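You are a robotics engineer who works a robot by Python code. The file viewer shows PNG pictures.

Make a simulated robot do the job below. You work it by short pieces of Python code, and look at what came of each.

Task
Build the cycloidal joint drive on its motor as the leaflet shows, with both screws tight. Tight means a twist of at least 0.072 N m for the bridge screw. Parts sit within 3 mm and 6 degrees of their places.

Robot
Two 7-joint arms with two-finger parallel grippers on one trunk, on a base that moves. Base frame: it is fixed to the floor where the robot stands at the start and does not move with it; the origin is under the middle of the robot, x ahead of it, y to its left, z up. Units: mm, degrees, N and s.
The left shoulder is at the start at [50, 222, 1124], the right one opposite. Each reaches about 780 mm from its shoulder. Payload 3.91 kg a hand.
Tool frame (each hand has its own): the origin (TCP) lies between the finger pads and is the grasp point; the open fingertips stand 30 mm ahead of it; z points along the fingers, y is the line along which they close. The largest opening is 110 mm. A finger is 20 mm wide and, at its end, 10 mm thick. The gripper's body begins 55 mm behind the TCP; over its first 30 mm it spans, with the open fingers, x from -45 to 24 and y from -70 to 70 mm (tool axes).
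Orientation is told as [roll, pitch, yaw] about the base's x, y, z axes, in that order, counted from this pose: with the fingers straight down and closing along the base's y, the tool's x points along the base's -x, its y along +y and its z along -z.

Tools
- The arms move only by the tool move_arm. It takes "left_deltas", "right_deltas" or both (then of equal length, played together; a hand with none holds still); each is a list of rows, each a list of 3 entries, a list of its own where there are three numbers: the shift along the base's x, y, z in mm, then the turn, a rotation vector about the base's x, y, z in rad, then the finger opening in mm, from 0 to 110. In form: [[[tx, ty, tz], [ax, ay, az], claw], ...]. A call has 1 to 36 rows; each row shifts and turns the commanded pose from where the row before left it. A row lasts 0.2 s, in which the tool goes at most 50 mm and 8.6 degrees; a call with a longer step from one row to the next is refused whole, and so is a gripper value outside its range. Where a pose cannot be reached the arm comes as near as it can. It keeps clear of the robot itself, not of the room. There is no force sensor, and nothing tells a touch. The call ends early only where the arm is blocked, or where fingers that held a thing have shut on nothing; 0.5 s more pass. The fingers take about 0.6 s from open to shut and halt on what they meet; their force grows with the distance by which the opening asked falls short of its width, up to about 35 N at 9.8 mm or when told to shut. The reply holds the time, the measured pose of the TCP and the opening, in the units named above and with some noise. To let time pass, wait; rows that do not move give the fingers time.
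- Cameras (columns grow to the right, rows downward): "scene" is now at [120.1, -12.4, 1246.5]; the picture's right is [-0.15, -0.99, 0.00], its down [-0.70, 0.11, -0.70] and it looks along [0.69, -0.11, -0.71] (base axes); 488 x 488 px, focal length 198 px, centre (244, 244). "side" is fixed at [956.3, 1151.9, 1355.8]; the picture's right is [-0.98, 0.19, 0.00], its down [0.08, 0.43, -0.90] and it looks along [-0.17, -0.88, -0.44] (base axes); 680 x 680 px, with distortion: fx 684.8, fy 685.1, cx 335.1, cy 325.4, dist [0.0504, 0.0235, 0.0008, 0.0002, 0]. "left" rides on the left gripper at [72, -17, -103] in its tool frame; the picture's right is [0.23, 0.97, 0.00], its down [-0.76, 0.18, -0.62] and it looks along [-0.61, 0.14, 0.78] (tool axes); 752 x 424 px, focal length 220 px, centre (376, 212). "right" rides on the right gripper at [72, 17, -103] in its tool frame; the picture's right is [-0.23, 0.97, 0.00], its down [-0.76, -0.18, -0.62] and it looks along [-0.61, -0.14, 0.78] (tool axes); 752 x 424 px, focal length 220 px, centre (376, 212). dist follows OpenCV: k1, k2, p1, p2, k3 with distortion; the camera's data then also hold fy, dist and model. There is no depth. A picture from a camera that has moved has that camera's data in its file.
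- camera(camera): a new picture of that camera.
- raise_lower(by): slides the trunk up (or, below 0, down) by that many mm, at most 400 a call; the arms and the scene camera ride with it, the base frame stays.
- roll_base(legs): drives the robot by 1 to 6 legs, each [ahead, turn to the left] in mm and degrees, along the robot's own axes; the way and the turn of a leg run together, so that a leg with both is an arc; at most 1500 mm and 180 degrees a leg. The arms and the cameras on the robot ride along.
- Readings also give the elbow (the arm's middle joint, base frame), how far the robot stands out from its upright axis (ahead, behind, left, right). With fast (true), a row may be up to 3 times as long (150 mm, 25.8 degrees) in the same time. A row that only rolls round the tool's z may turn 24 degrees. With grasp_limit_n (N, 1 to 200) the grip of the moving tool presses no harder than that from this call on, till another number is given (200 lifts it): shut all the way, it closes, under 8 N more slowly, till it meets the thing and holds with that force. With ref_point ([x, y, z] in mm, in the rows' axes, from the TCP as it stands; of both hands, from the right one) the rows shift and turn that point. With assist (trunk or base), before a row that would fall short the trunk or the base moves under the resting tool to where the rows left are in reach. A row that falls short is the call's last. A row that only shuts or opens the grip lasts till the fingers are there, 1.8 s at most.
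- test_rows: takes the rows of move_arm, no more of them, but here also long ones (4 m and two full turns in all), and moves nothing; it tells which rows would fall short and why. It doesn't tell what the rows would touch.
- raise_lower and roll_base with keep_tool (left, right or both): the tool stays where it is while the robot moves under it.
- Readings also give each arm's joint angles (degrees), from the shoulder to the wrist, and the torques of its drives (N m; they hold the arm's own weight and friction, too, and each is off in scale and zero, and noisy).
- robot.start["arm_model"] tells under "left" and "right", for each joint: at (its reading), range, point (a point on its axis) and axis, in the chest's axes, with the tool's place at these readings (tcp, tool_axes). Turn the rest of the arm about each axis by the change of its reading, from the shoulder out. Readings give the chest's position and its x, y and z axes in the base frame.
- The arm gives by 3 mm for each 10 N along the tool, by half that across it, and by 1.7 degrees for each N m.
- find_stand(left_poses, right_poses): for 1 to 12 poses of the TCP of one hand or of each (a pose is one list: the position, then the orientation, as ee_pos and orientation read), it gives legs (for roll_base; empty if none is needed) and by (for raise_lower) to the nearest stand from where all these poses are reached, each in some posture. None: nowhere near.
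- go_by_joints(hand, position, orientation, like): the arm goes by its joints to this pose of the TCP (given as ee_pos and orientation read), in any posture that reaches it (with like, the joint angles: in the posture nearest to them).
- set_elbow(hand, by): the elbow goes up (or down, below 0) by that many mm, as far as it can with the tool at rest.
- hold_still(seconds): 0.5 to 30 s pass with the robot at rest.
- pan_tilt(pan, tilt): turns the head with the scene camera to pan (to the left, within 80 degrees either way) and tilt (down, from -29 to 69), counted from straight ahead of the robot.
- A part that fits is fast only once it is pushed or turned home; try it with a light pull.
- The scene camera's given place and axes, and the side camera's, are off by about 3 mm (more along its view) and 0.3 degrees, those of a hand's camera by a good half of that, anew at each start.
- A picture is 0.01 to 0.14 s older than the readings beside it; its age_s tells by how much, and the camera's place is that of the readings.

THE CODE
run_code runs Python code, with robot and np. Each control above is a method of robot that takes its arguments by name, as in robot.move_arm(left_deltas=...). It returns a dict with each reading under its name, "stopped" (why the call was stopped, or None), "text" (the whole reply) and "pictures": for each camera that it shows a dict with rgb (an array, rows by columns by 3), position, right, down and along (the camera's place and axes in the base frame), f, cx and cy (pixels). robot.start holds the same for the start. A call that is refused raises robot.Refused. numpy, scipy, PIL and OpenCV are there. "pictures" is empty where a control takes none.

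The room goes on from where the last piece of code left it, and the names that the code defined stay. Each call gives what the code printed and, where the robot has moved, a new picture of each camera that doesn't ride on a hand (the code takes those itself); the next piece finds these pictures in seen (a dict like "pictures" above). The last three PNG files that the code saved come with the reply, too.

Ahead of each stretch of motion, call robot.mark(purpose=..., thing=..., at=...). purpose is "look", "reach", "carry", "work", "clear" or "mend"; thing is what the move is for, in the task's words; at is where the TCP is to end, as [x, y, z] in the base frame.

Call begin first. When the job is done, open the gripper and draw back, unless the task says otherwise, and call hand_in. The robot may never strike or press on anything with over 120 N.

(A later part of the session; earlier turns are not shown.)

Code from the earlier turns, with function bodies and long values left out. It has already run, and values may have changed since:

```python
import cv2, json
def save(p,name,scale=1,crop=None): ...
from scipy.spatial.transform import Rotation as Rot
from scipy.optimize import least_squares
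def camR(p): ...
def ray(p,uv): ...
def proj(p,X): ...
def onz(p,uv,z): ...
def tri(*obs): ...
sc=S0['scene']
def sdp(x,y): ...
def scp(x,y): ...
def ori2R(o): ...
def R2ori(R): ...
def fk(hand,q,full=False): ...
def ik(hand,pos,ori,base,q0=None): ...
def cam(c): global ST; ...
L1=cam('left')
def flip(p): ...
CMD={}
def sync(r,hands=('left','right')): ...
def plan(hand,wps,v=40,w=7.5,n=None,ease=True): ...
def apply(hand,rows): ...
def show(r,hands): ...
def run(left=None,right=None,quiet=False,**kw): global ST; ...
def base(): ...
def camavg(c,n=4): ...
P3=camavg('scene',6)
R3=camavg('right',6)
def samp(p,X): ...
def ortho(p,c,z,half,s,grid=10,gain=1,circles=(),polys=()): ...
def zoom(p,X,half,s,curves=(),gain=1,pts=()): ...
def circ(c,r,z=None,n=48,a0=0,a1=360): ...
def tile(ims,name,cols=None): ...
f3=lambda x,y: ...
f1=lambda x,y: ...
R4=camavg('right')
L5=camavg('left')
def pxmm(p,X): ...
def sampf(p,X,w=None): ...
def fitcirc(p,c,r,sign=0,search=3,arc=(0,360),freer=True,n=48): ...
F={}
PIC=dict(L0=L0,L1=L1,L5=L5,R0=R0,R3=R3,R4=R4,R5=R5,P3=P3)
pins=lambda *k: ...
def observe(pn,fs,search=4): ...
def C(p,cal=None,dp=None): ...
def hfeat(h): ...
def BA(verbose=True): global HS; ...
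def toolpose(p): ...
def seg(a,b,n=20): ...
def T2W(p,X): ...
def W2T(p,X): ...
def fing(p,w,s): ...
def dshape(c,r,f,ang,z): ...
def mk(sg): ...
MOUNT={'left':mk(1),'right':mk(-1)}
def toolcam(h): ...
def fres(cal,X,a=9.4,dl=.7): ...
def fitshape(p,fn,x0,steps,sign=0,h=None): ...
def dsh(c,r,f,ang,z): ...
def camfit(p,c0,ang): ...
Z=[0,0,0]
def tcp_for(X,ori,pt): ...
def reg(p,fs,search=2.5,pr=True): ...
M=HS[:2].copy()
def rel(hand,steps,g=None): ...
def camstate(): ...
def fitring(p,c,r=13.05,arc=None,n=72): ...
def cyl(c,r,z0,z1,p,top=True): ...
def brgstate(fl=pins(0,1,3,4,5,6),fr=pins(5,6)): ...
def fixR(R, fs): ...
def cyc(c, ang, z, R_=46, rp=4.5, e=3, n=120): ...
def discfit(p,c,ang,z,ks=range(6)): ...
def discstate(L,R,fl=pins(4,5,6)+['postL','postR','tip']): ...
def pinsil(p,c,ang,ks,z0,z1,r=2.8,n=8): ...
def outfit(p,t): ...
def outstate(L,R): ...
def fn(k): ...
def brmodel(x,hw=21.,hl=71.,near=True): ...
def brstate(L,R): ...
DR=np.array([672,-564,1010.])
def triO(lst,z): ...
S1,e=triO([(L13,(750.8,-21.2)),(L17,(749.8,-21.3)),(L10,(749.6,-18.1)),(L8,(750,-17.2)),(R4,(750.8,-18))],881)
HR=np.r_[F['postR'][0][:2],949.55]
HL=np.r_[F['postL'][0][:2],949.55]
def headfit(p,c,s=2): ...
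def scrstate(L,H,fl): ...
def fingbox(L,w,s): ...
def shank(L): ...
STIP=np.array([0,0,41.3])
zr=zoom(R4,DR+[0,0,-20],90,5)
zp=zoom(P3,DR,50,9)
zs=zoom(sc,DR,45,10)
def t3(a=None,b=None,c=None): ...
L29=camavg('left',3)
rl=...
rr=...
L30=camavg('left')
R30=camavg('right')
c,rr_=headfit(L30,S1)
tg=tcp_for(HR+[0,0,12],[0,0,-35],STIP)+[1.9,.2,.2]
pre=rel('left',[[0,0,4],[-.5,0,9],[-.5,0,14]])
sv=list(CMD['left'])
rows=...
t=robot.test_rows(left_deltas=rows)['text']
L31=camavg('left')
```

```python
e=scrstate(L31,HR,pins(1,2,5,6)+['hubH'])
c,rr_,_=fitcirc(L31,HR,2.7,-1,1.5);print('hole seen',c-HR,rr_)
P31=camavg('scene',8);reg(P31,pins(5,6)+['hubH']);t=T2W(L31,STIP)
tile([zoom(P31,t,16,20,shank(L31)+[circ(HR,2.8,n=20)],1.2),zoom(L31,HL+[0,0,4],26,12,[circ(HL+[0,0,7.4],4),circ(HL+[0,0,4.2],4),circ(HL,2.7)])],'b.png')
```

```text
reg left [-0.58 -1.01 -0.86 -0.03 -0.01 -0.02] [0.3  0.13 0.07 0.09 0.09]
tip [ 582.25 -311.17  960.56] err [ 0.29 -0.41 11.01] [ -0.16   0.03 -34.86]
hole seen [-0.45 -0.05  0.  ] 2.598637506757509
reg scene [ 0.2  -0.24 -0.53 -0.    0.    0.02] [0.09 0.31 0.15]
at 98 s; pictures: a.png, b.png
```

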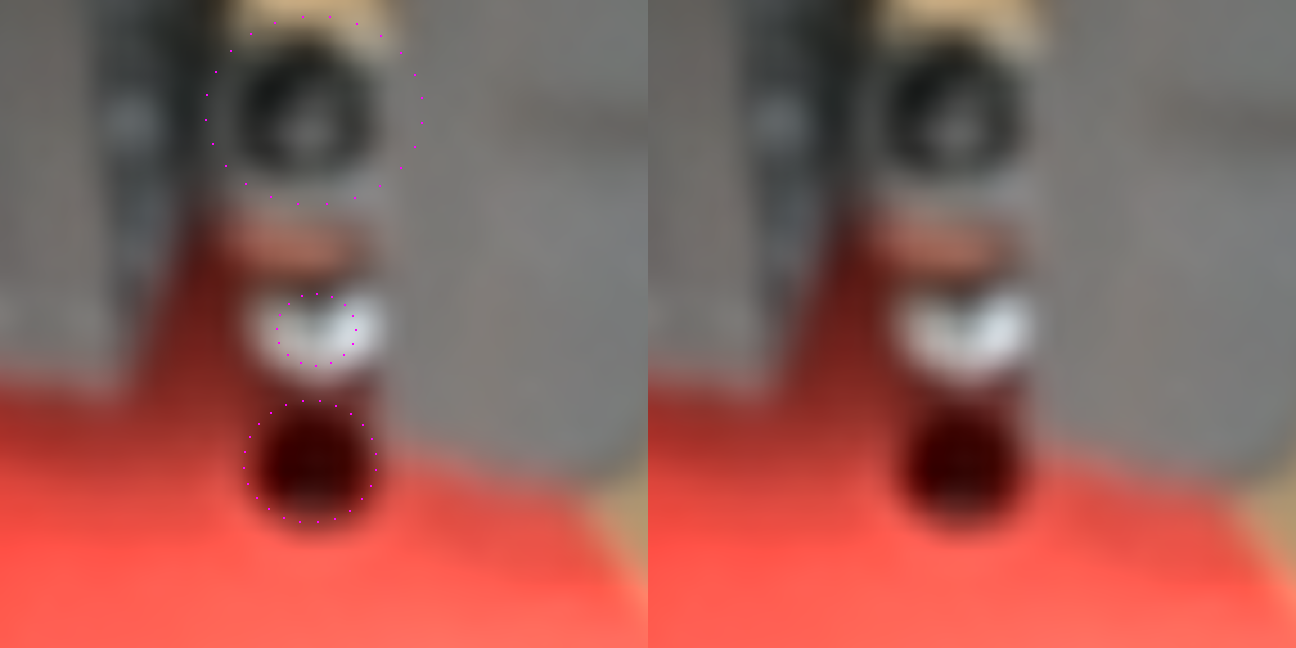

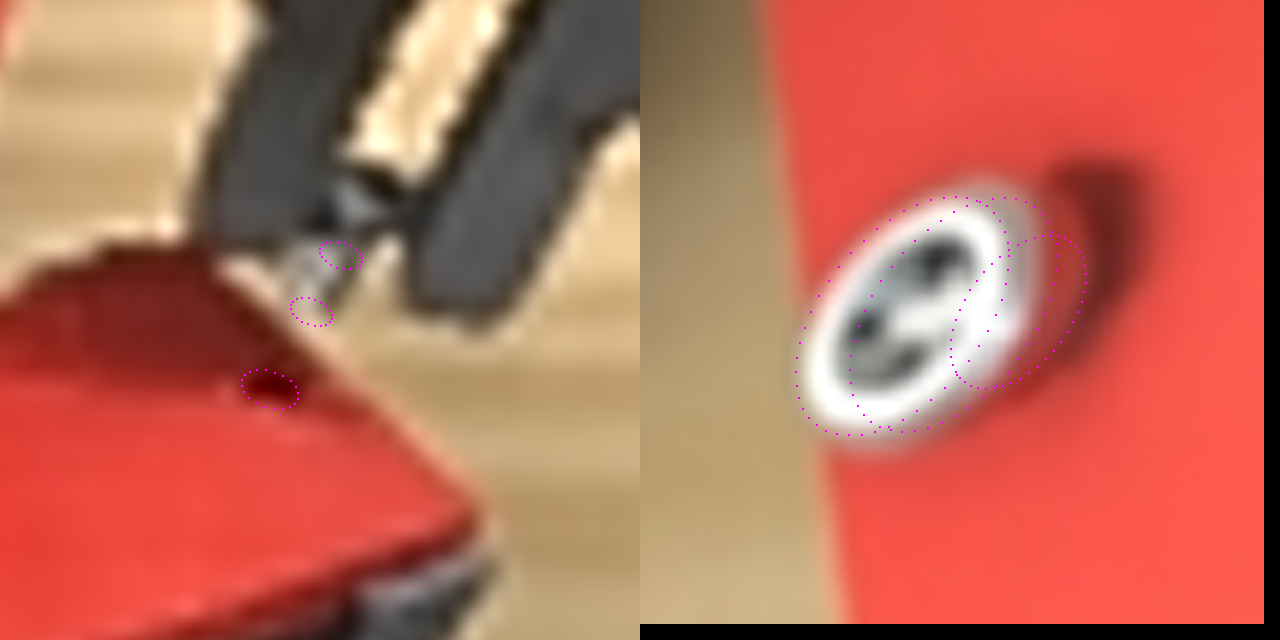

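```python
r=run(left=rel('left',[[-.4,.3,-4],[0,0,-4],[0,0,-2]]))
L32=camavg('left',3);e=scrstate(L32,HR+[-.2,0,0],pins(1,2,5,6)+['hubH'])
if np.linalg.norm(e[:2])<1.0:
    r=run(left=rel('left',[[-.8*e[0],-.8*e[1],-.6],[0,0,-1.6],[0,0,-2.5],[0,0,-3],[0,0,-1.4-e[2]]]))
    L32=camavg('left',3);e=scrstate(L32,HR,pins(1,2,5,6)+['hubH'])
```

```text
left pos [582.4, -310.0, 994.7] ori [-0.1, 0.0, -35.0] w 8.4 | cmd [ 583.46 -310.25  993.05] [  0.   0. -35.]
   q [96.0, -21.6, -85.1, 50.5, -87.4, 95.5, -131.0] tq [13.08, 2.58, 4.84, -0.84, 0.11, -0.14, -0.17]
reg left [-0.66  0.28 -0.44 -0.02 -0.01  0.01] [0.68 0.11 0.05 0.07 0.09]
tip [ 581.84 -310.1   951.74] err [0.08 0.65 2.19] [ -0.14  -0.1  -34.92]
left pos [582.7, -310.8, 982.2] ori [-0.1, 0.1, -35.0] w 8.4 | cmd [ 583.4  -310.77  981.76] [  0.   0. -35.]
   q [94.7, -21.7, -86.0, 50.7, -88.0, 94.5, -130.9] tq [13.37, 2.46, 4.96, -0.76, 0.13, -0.17, -0.19]
reg left [-1.57  0.25  0.45 -0.03  0.01  0.06] [1.32 0.05 0.02 0.17 0.08]
tip [ 581.96 -310.63  940.04] err [ 0.    0.12 -9.51] [ -0.08  -0.01 -34.88]
at 101 s; pictures: scene, side, a.png
```

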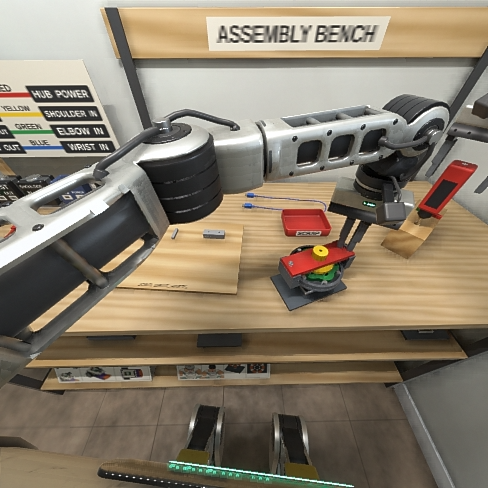

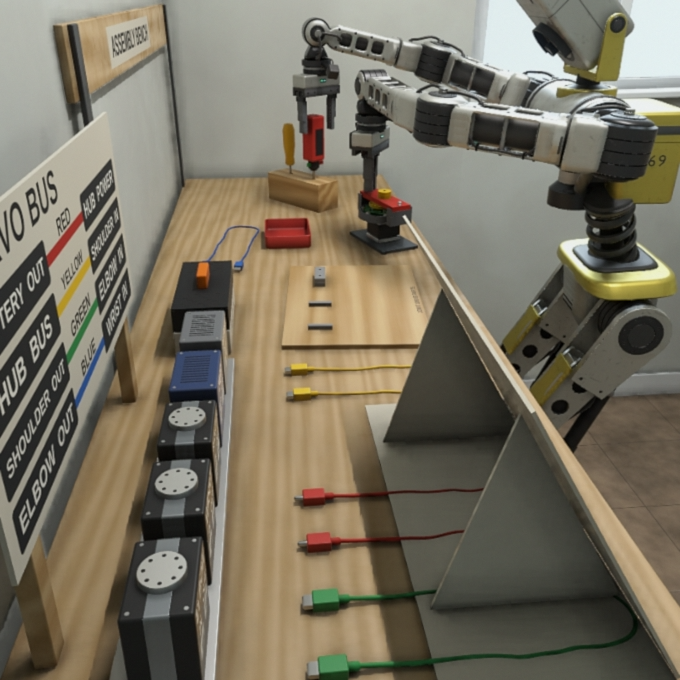

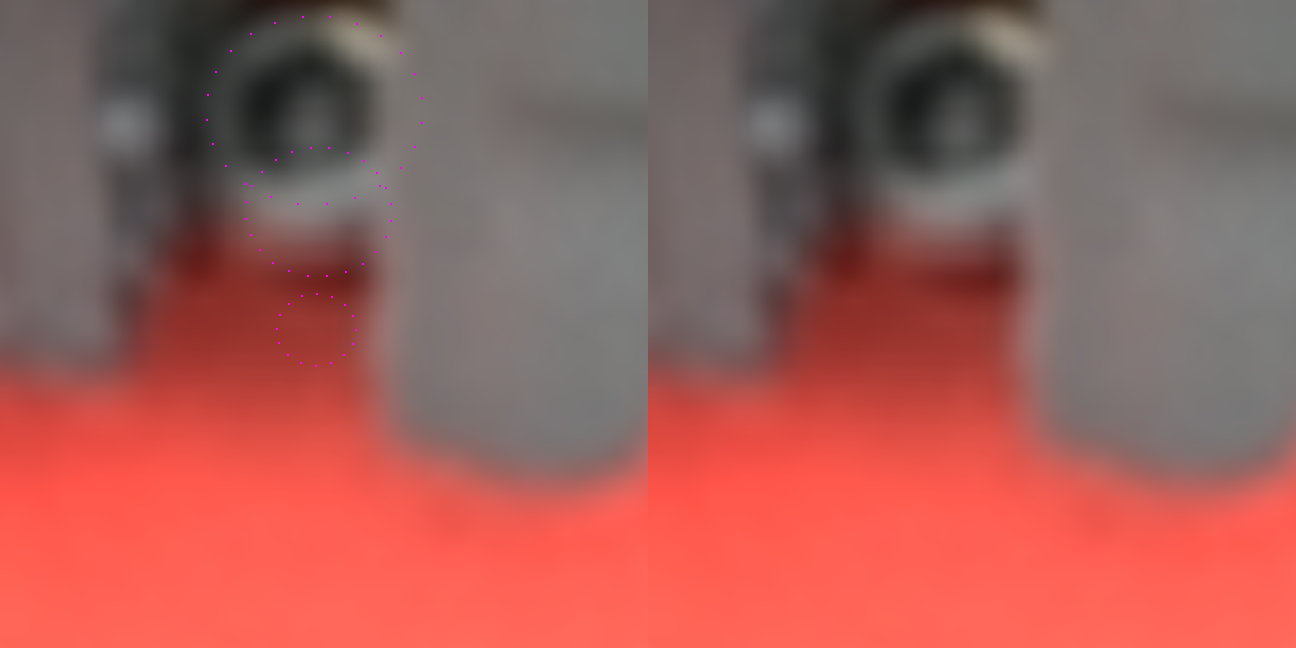

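```python
def panel(x):
    R=Rot.from_euler('xyz',[x[3],x[4],0],degrees=True).as_matrix()@Rot.from_euler('z',x[5],degrees=True).as_matrix();w,h=x[6]/2,x[7]/2
    P_=[];N_=[]
    for a,b,n in [([0,-w*.85,h],[0,w*.85,h],[0,0,1]),([0,-w*.85,-h],[0,w*.85,-h],[0,0,-1]),([0,w,-h*.93],[0,w,h*.93],[0,1,0]),([0,-w,-h*.93],[0,-w,h*.93],[0,-1,0])]:
        P_.append(seg(a,b,14));N_.append(np.tile(n,(14,1)))
    return np.vstack(P_)@R.T+x[:3],np.vstack(N_)@R.T,R
def edges(p,P_,N_,rng=3,sign=-1):
    """subpixel edge along the normals; returns picture points"""
    pc=C(p);uv=proj(pc,P_);out=[]
    for q,n,u in zip(P_,N_,uv):
        sc_=np.linalg.norm(proj(pc,q+n)-u);s=np.arange(-rng,rng,.05)/sc_
        v=sampf(p,q+s[:,None]*n);g=np.gradient(v,axis=0);g=np.linalg.norm(g,axis=1) if sign==0 else -sign*g.mean(1)
        out.append(proj(pc,q+s[np.argmax(g)]*n))
    return np.array(out)
def linres(p,P_,uv,n=14):
    q=proj(C(p),P_).reshape(-1,n,2);t=q[:,-1]-q[:,0];t/=np.linalg.norm(t,axis=1)[:,None];nn=np.stack([-t[:,1],t[:,0]],1)
    return ((q-uv.reshape(-1,n,2))*nn[:,None]).sum(-1).ravel()
cor={'R4':[zr.uv(699,146),f1(1474,115),zr.uv(331,538),zr.uv(500,582)],'R30':[f1(714,530),f1(793,510),f1(724,596),f1(781,582)],'P3':[zp.uv(466,335),zp.uv(596,375),zp.uv(292,562),zp.uv(401,606)]}
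PIC['R30']=R30
def corn(x):
    R=panel(x)[2];return np.array([[0,x[6]/2,x[7]/2],[0,-x[6]/2,x[7]/2],[0,x[6]/2,-x[7]/2],[0,-x[6]/2,-x[7]/2]])@R.T+x[:3]
x=least_squares(lambda x:np.concatenate([(proj(C(PIC[k]),corn(x))-cor[k]).ravel() for k in cor]),[654,-541,1013,0,0,-60,25,62]).x;print(x)
for use in (['R4','R30','P3'],['R4','R30']):
    ed={k:edges(PIC[k],*panel(x)[:2]) for k in use}
    s=least_squares(lambda x:np.concatenate([linres(PIC[k],panel(x)[0],ed[k]) for k in use]),x,loss='soft_l1',f_scale=.2);print(s.x,np.sqrt((s.fun.reshape(len(use),-1)**2).mean(1)))
XP=s.x;RP=panel(XP)[2]
z30=zoom(R30,XP[:3]+[0,0,20],70,7,[panel(XP)[0]]);tile([z30,zoom(R4,XP[:3],98,5,[panel(XP)[0]])],'a.png')
print('top',tri((C(R30),f1(733,408)),(C(P3),zp.uv(656,198)),(C(sc),zs.uv(575,213))))
```

```text
[ 654.2  -540.46 1012.92    0.75    0.05  -57.69   25.37   63.27]
[ 653.81 -539.57 1013.19    2.58    0.64  -54.9    25.82   62.91] [0.2  0.41 0.52]
[ 653.85 -539.52 1013.14    2.6     0.62  -54.87   25.85   62.95] [0.23 0.37]
top (array([ 665.63, -557.01, 1076.79]), [[-0.4, -0.0], [-0.1, -0.3], [0.0, 0.2]])
at 101 s; pictures: a.png
```

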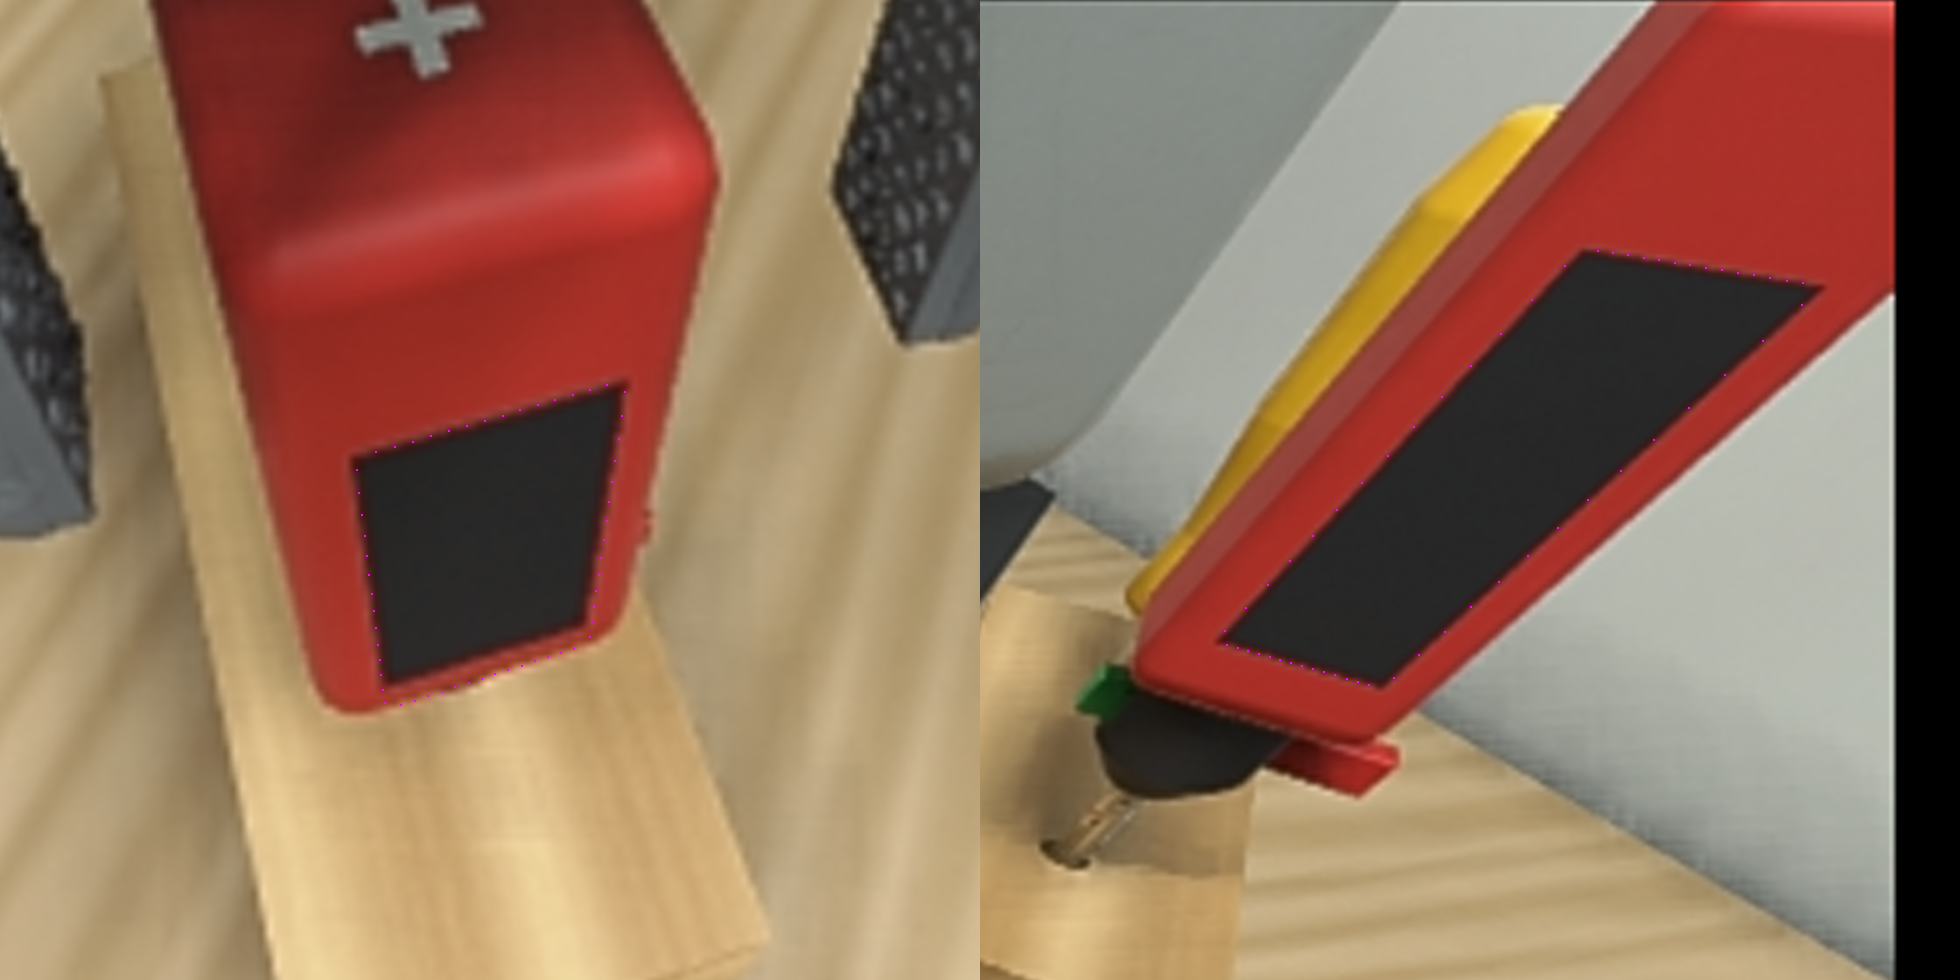

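```python
def edges(p,P_,N_,rng=2.5):
    pc=C(p);uv=proj(pc,P_);out=[]
    for q,n,u in zip(P_,N_,uv):
        sc_=np.linalg.norm(proj(pc,q+n)-u);s=np.arange(-rng,rng,.05)/sc_
        v=sampf(p,q+s[:,None]*n);v=v[:,0]-v[:,1];g=np.gradient(v)
        out.append(proj(pc,q+s[np.argmax(g)]*n))
    return np.array(out)
def fitpanel(use,x,free=None):
    for it in range(2):
        ed={k:edges(PIC[k],*panel(x)[:2]) for k in use}
        def res(y):
            if free: PIC[free]['dp']=y[8:]
            return np.concatenate([linres(PIC[k],panel(y)[0],ed[k])/(.6 if k[0]=='P' else .3) for k in use]+[y[8:]/[.8,.8,.8,.08,.08,.08]])
        s=least_squares(res,np.r_[x,np.zeros(6)],loss='soft_l1');x=s.x[:8]
    print(s.x,.3*np.sqrt((s.fun[:-6].reshape(len(use),-1)**2).mean(1)));return x
XP=fitpanel(['R4','R30','P3'],x,'R30');RP=panel(XP)[2]
TOP,e=tri((C(R30),f1(733,408)),(C(P3),zp.uv(656,198)));print(TOP,e,(TOP-XP[:3])@RP)
HOLE,e=tri((C(R4),zr.uv(180,748)),(C(P3),zp.uv(218,733)),(C(R3),f1(889,376)),(C(L1),f1(1490,662)));print(HOLE,e,(HOLE-XP[:3])@RP)
tile([zoom(R30,XP[:3]+[0,0,20],70,5,[panel(XP)[0]]),zoom(R4,HOLE,22,16,[circ(HOLE,4.5)]),zoom(R3,HOLE,22,16,[circ(HOLE,4.5)]),zoom(L1,HOLE,22,16,[circ(HOLE,4.5)])],'a.png',2)
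```

```text
[ 654.38 -541.54 1012.47    0.11   -0.39  -55.78   25.77   63.88   -0.2    -0.94   -0.49    0.     -0.02   -0.  ] [0.07 0.08 0.23]
[ 665.75 -558.   1076.14] [[0.0, -0.0], [0.0, 0.0]] [20.15  0.57 63.62]
[ 666.99 -557.42  920.3 ] [[-1.0, 0.5], [0.1, 0.4], [0.2, 0.6], [1.2, -0.2]] [ 20.02   0.88 -92.23]
at 101 s; pictures: a.png
```

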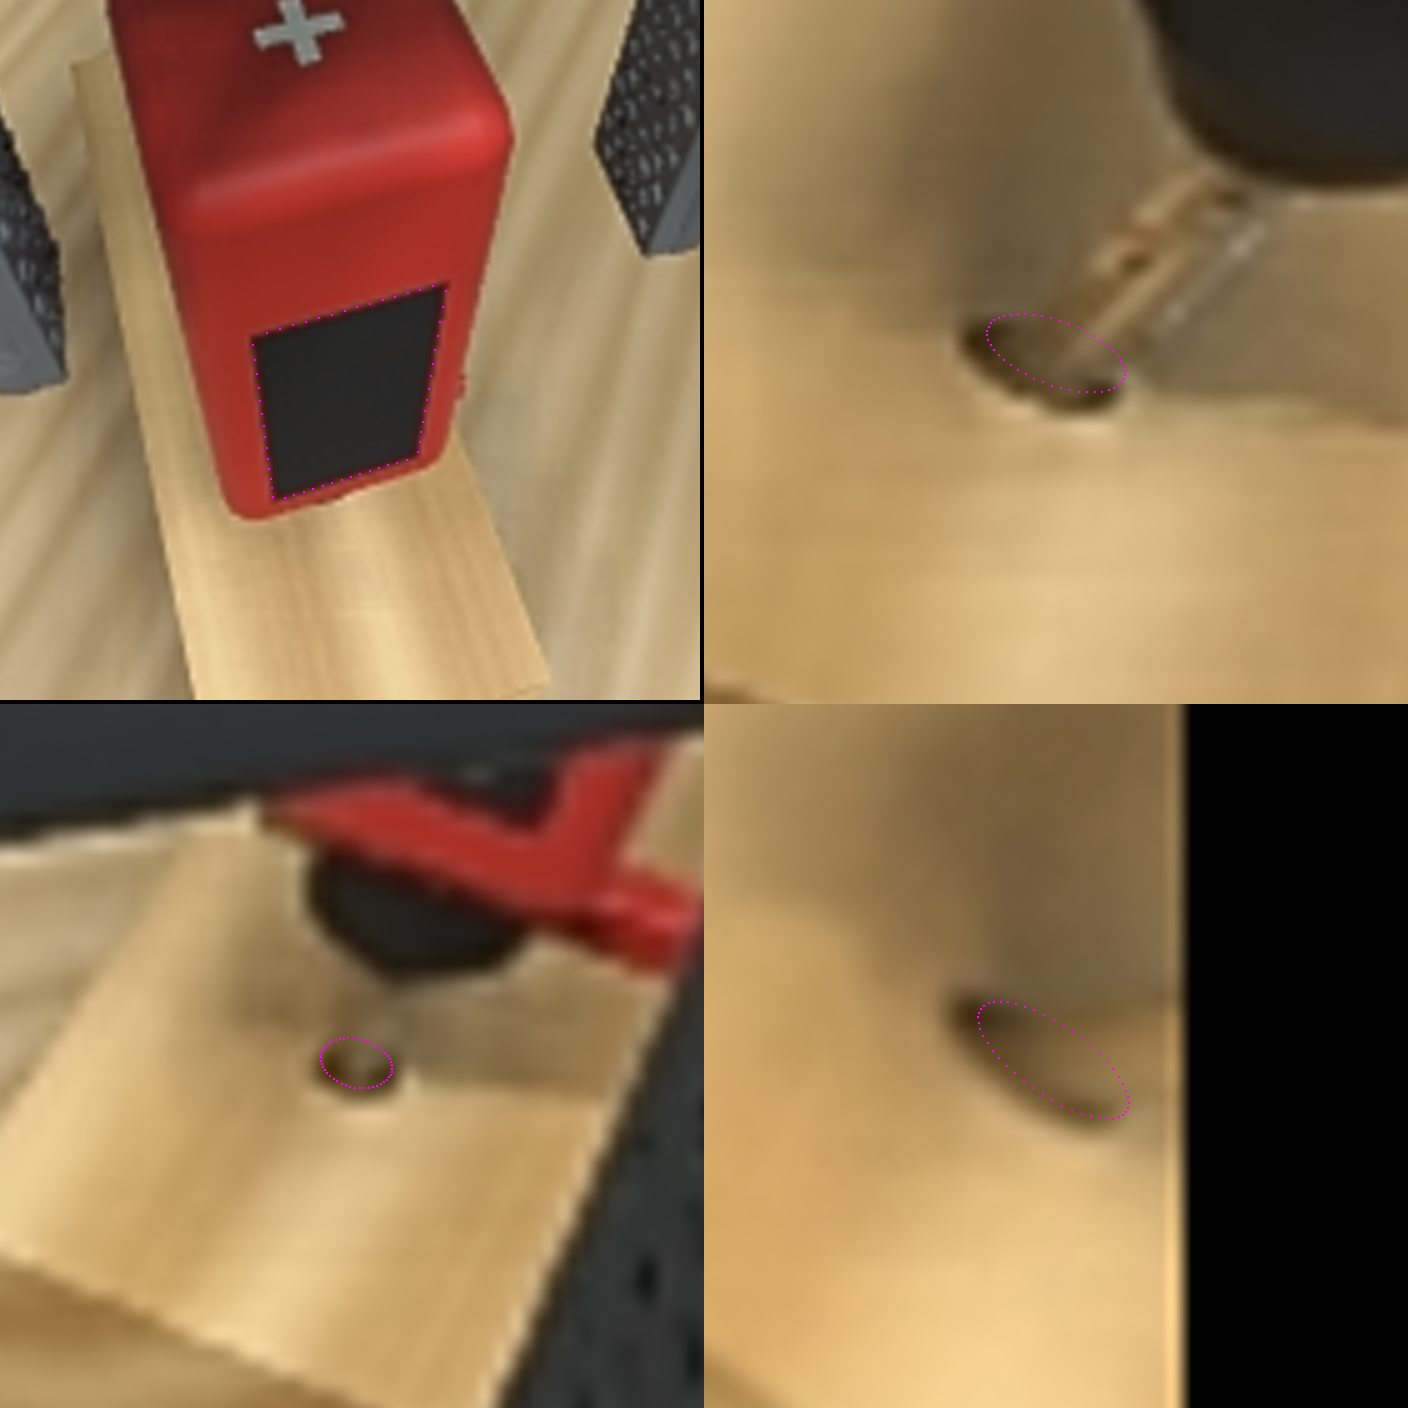

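```python
def campose(h,pos,ori):
    R=ori2R(ori);Rm,tm=MOUNT[h];Rc=R@Rm;return dict(cam=h,position=np.array(pos)+R@tm,right=Rc[:,0],down=Rc[:,1],along=Rc[:,2],f=L5['f'],cx=376,cy=212)
res_=[]
PT=np.array([HL,HL+[0,0,35],HR,HR+[0,0,35],F['hubH'][0]])
poly=np.array([(200,0),(1470,0),(1205,300),(1105,430),(880,410),(840,550),(670,540),(610,360),(400,320)],np.float32)
for X in range(500,680,15):
  for Y in range(-40,60,15):
    for Zz in (900,920,940,960):
      for yw in range(-70,1,10):
        if np.hypot(X-HL[0],Y-HL[1])<175: continue
        p_=campose('left',[X,Y,Zz],[0,0,yw]);q=([752,424]-proj(p_,PT))*2
        if all(20<a<1480 and 20<b<830 and cv2.pointPolygonTest(poly,(float(a),float(b)),False)<0 for a,b in q):
            res_.append((np.linalg.norm(q[3]-q[2])/70,np.linalg.norm(q[1]-q[0])/70,X,Y,Zz,yw))
res_.sort(reverse=True);print(np.array(res_[:8]))
sv=list(CMD['right'])
for yw in (15,-20):
    rows=plan('right',[([666,-558,1027],[0,0,-55.8],None),([666,-558,1120],None,None),([582,-311,1150],[0,0,yw],None),([582,-311,1110],None,None),([549,-187,1150],None,None),([549,-187,1110],None,None)],v=48,w=8.4)
    print(yw,len(rows),robot.test_rows(right_deltas=rows)['text'])
```

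```text
[[  2.08   2.64 575.   -10.   920.   -40.  ]
 [  2.06   2.63 575.     5.   920.   -40.  ]
 [  1.95   2.09 545.   -10.   940.   -30.  ]
 [  1.88   2.29 590.   -10.   940.   -40.  ]
 [  1.87   2.3  590.     5.   940.   -40.  ]
 [  1.85   2.   530.    20.   940.   -30.  ]
 [  1.85   2.22 620.   -25.   960.   -40.  ]
 [  1.78   1.83 560.   -10.   960.   -30.  ]]
15 23 right hand would fall short: row 12, 13, 14, 15, 16, 17, 18, 19, 20, 21, 22, 23 (row 12: the arm would meet the other arm; short by 15.0 mm and 3.0 degrees; the last pose is in reach with the trunk moved by -150.0 mm; with assist the robot looks for a place from which the rows are in reach)
-20 20 right hand would fall short: row 11, 12, 13, 14, 15, 16, 17, 18, 19, 20 (row 11: the arm would meet the other arm; short by 37.0 mm and 5.0 degrees; the last pose is in reach with the trunk moved by -150.0 mm; with assist the robot looks for a place from which the rows are in reach)
at 101 s; pictures: scene, side
```

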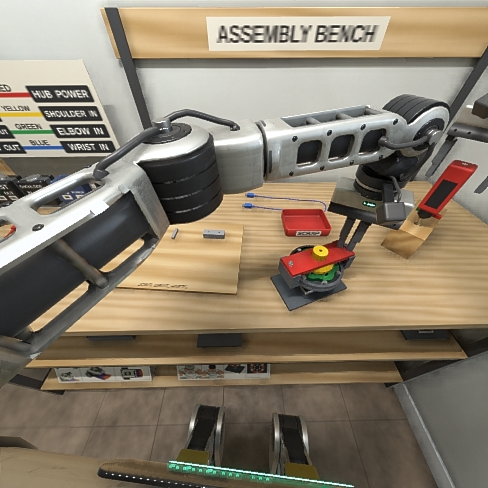

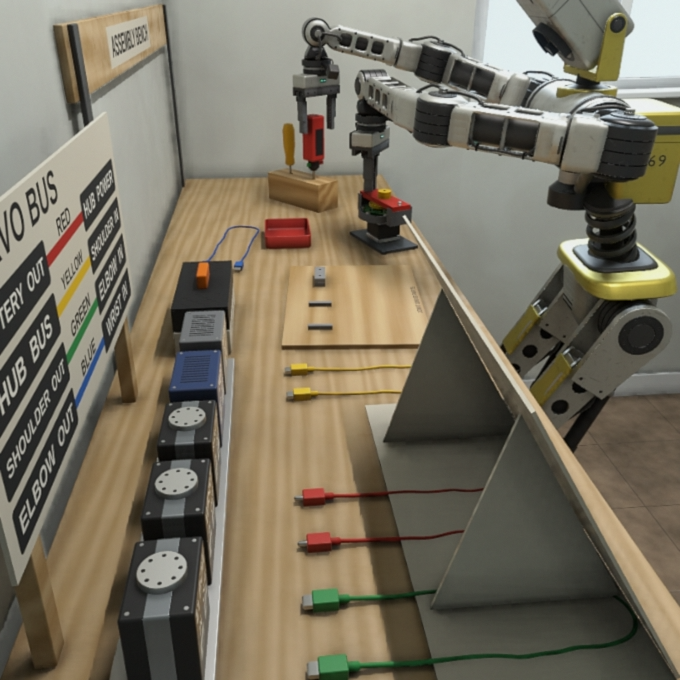

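```python
robot.mark(purpose='clear',thing='second bridge screw',at=[620,-20,960])
r=run(left=[[Z,Z,22]],quiet=True)
L33=camavg('left',3)
c=CMD['left'][0]
rl=plan('left',[(c+[2,2,26],None,None),([615,-170,1012],[0,0,-38],None),([620,-20,960],[0,0,-41],None)],v=36)
rr=plan('right',[([667,-557.5,1050],[0,0,-55.8],64),([667,-557.5,1027],[0,0,-55.8],58)],n=len(rl))
t=robot.test_rows(left_deltas=rl,right_deltas=rr)['text'];print(len(rl),len(rr),t)
assert 'every row' in t
robot.mark(purpose='reach',thing='power screwdriver',at=[666,-558,1027])
r=run(left=rl,right=rr)
L34=camavg('left',6);R34=camavg('right');PIC['R34']=R34
fitpanel(['R4','R30','R34'],XP,'R34')
print(toolpose(R34)[0],R2ori(toolpose(R34)[1]),'top in tool',W2T(R34,TOP),'hole',W2T(R34,[666.3,-557.8,919]))
save(flip(L34),'a.png',2);save(flip(R34),'b.png',2)
for yw in (15,-20):
    rows=plan('right',[([666,-558,1120],None,None),([582,-311,1150],[0,0,yw],None),([582,-311,1110],None,None),([549,-187,1150],None,None),([549,-187,1110],None,None)],v=48,w=8.4)
    print(yw,len(rows),robot.test_rows(right_deltas=rows)['text'])
```

```text
11 11 every row is in reach
left pos [618.4, -18.6, 959.0] ori [-0.1, -0.1, -41.1] w 22.2 | cmd [620. -20. 960.] [  0.   0. -41.]
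   q [89.0, 37.5, -83.9, 110.7, -88.8, 95.3, -136.4] tq [13.06, 0.83, 6.51, -1.21, 0.24, -0.01, -0.24]
right pos [665.9, -559.2, 1028.1] ori [-0.2, 0.0, -56.0] w 58.9 | cmd [ 667.  -557.5 1027. ] [  0.    0.  -55.8]
   q [103.2, 44.7, -95.9, 52.1, -84.7, 98.5, -128.1] tq [12.95, -1.44, 3.66, -0.12, 0.06, -0.1, 0.0]
[ 654.38 -541.55 1012.44    0.09   -0.39  -55.73   25.8    63.92   -1.17   -0.49   -0.55    0.      0.01   -0.  ] [0.07 0.08 0.07]
[ 665.41 -559.05 1027.54] [ -0.06   0.03 -56.02] top in tool [  0.71   0.81 -48.61] hole [  0.49   1.56 108.54]
15 22 every row is in reach
-20 19 every row is in reach
at 104 s; pictures: scene, side, a.png, b.png
```

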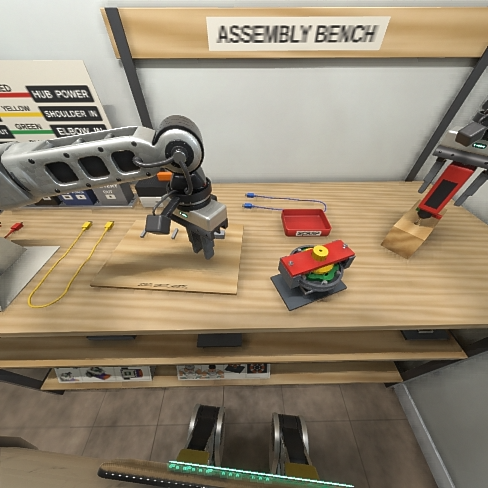

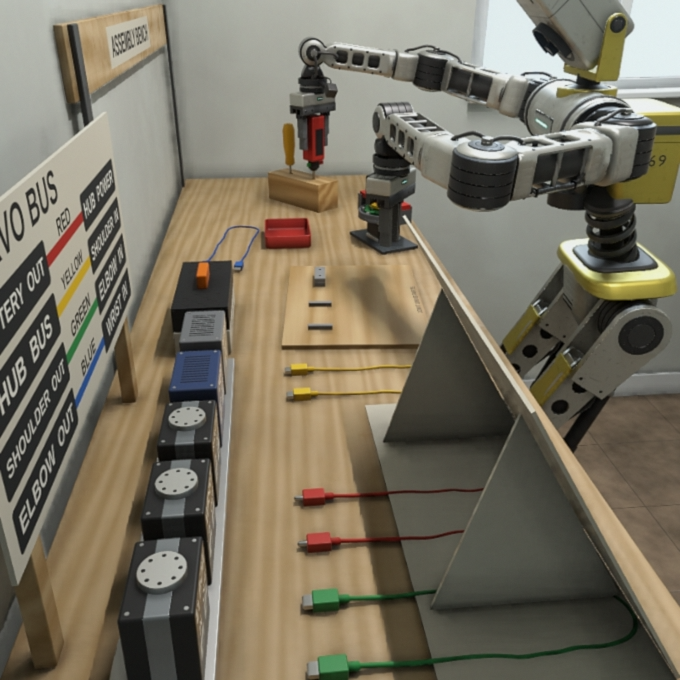

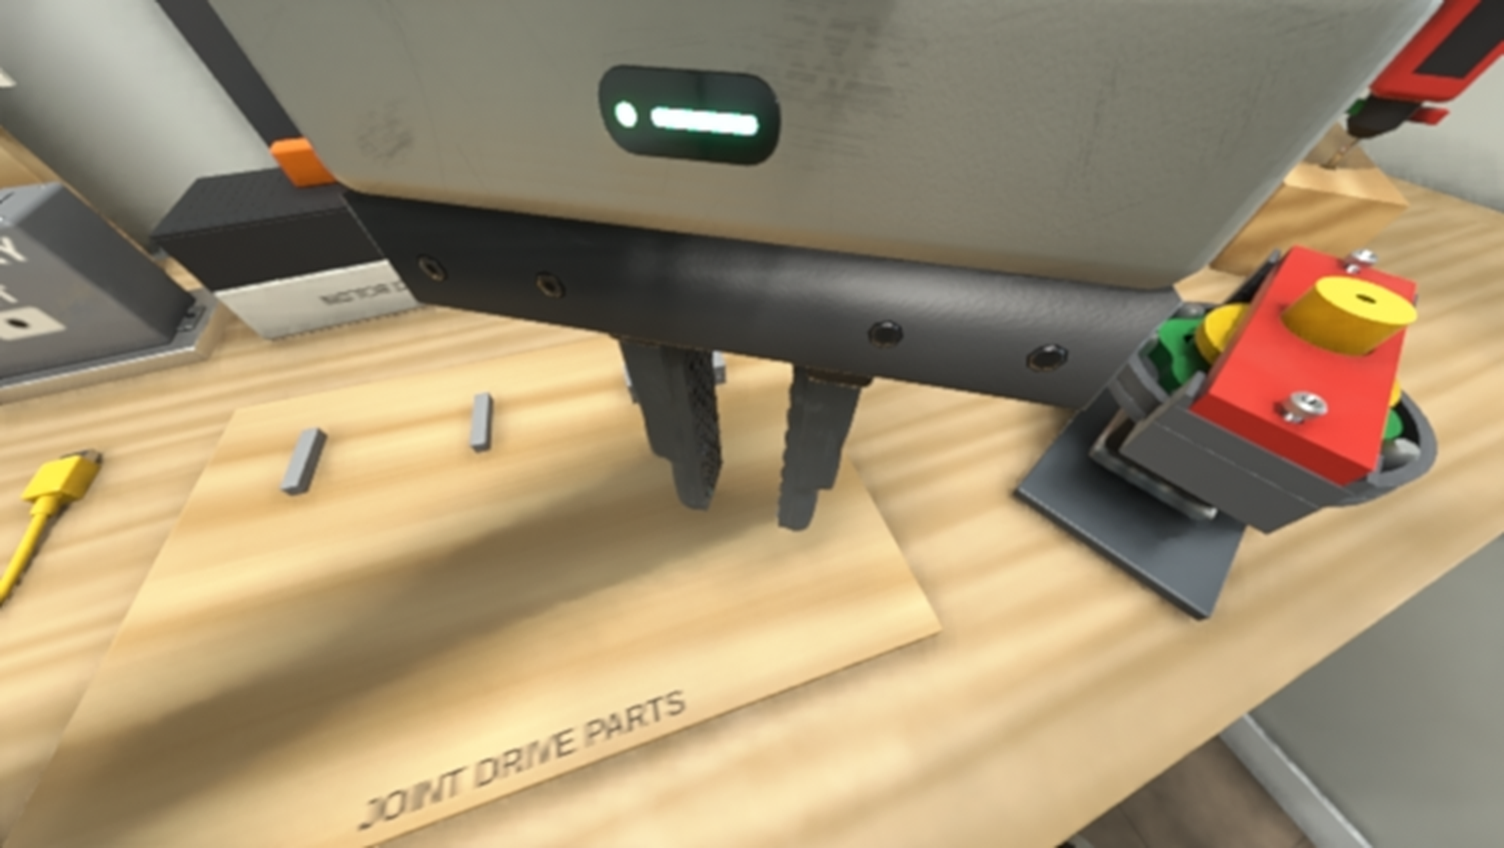

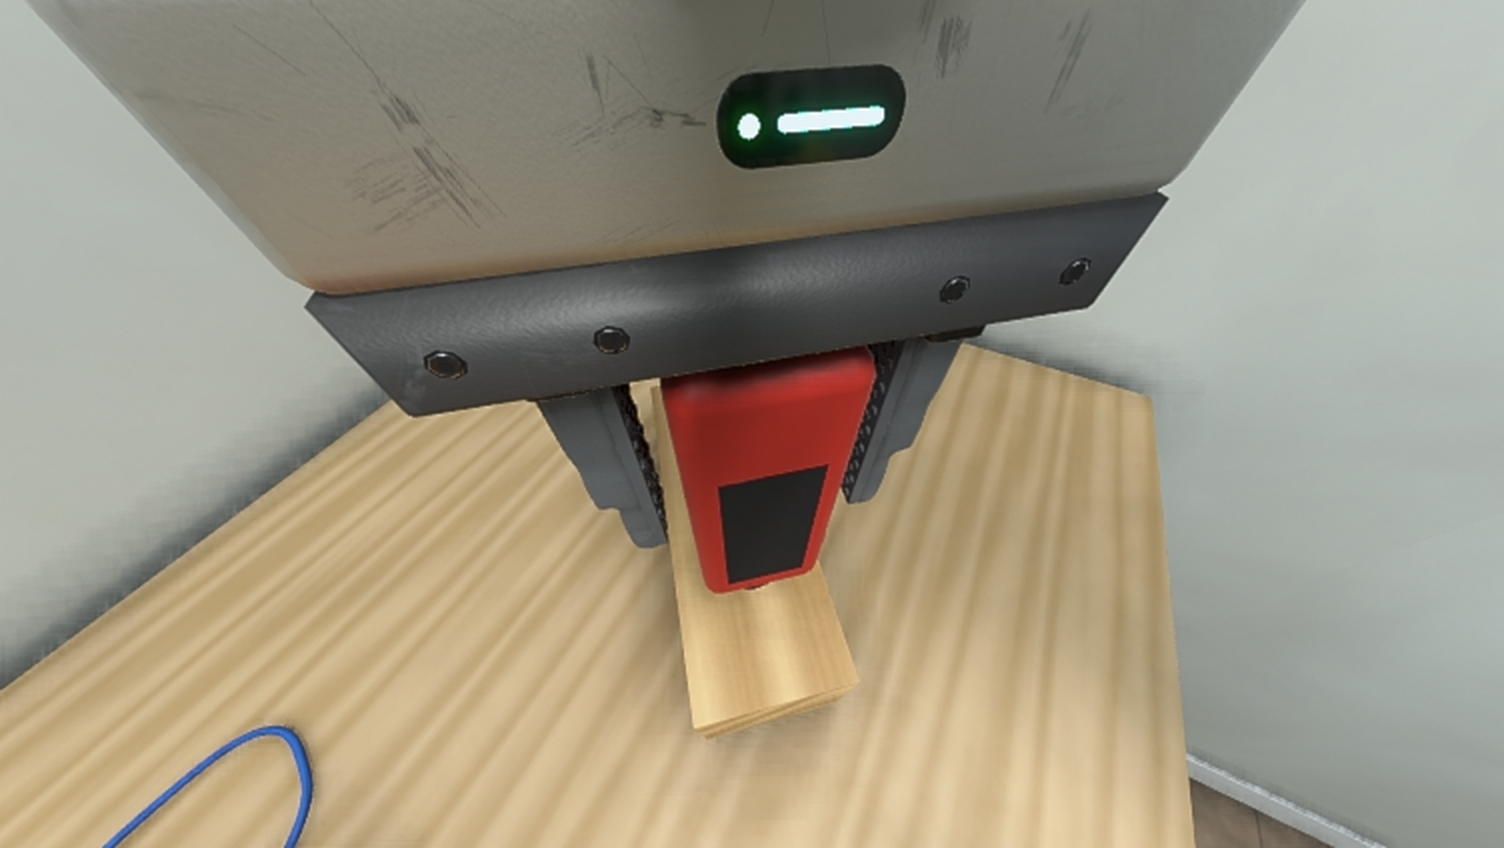

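```python
r=run(right=rel('right',[[.7,.6,0]],52)+[[Z,Z,0]],grasp_limit_n=200)
GRAB=[np.array(CMD['right'][0]),np.array(CMD['right'][1])]
R35=camavg('right',3);print(toolpose(R35)[0],R2ori(toolpose(R35)[1]))
robot.mark(purpose='carry',thing='power screwdriver',at=[582,-311,1130])
r=run(right=rel('right',[[0,0,6],[-.5,-.5,16],[-.5,-.5,24],[0,0,24],[0,0,12]]))
R36=camavg('right');L36=camavg('left');P36=camavg('scene');D36=camavg('side')
pts=[T2W(R36,[.3,0,z]) for z in (100,120,140,160)]
tile([zoom(R36,pts[2],30,10,pts=pts),zoom(L36,pts[2],50,6,pts=pts),zoom(P36,pts[2],30,10,pts=pts),zoom(D36,pts[2],30,10,pts=pts)],'a.png',2)
```

```text
right pos [668.1, -559.2, 1027.3] ori [0.1, 0.1, -56.0] w 41.8 | cmd [ 667.7 -556.9 1027. ] [  0.    0.  -55.8]
   q [103.1, 44.6, -95.8, 52.0, -84.7, 98.4, -128.1] tq [13.09, -1.66, 3.53, -0.33, -0.02, -0.06, 0.09]
[ 667.35 -557.33 1027.6 ] [  0.11   0.06 -56.  ]
right pos [665.2, -558.0, 1110.1] ori [0.0, 0.2, -56.0] w 41.8 | cmd [ 666.7 -557.9 1109. ] [  0.    0.  -55.8]
   q [111.0, 38.9, -94.7, 41.7, -85.5, 107.9, -132.7] tq [14.52, -3.11, 3.37, 0.01, -0.04, -0.05, 0.08]
at 107 s; pictures: scene, side, a.png
```

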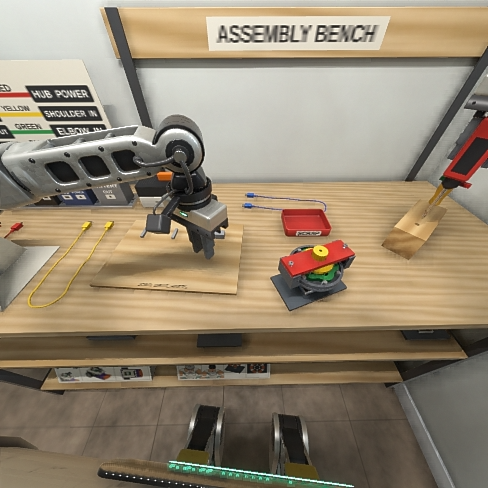

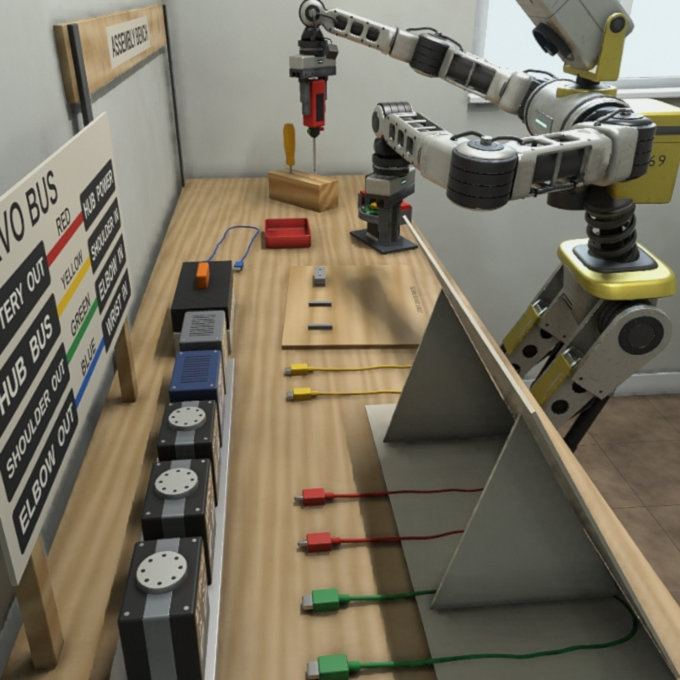

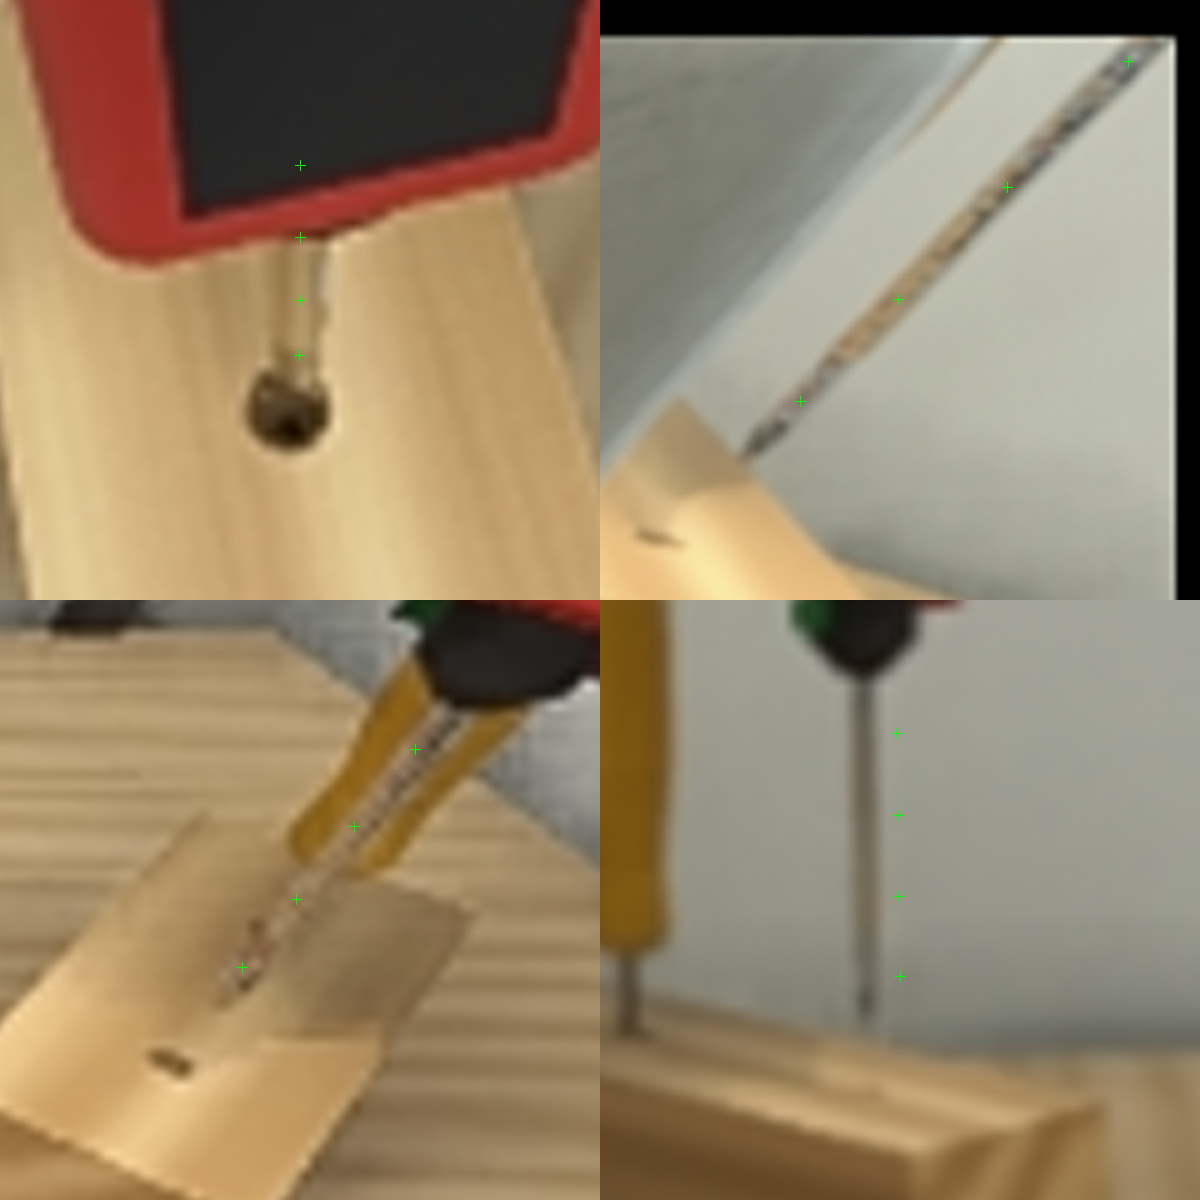

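```python
BIT=np.array([.3,0,172.])
YW=0
tg=tcp_for([*HR[:2],967],[0,0,YW],BIT)+[1,0,0]
rows=plan('right',[([625,-440,1150],[0,0,-28],None),(tg+[0,0,17],[0,0,YW],None)],v=36)+rel('right',[[0,0,-7],[0,0,-6],[0,0,-4]])
t=robot.test_rows(right_deltas=rows)['text'];print(t);assert 'every row' in t
r=run(right=rows)
R37=camavg('right',6);L37=camavg('left',6);print(r['chest position'])
tip=T2W(R37,BIT)
tile([zoom(R37,[*M,950],75,5),zoom(L37,[*M,950],125,3)],'a.png')
```

```text
every row is in reach
right pos [582.2, -312.7, 1138.0] ori [0.0, 0.0, -0.1] w 41.8 | cmd [ 583.26 -310.75 1139.  ] [0. 0. 0.]
   q [123.5, 39.8, -96.6, 94.3, -63.1, 102.9, -135.2] tq [11.25, -1.2, 5.37, -2.11, -0.02, -0.08, 0.04]
[203.2, -55.3, 1124.5]
at 109 s; pictures: scene, side, a.png
```

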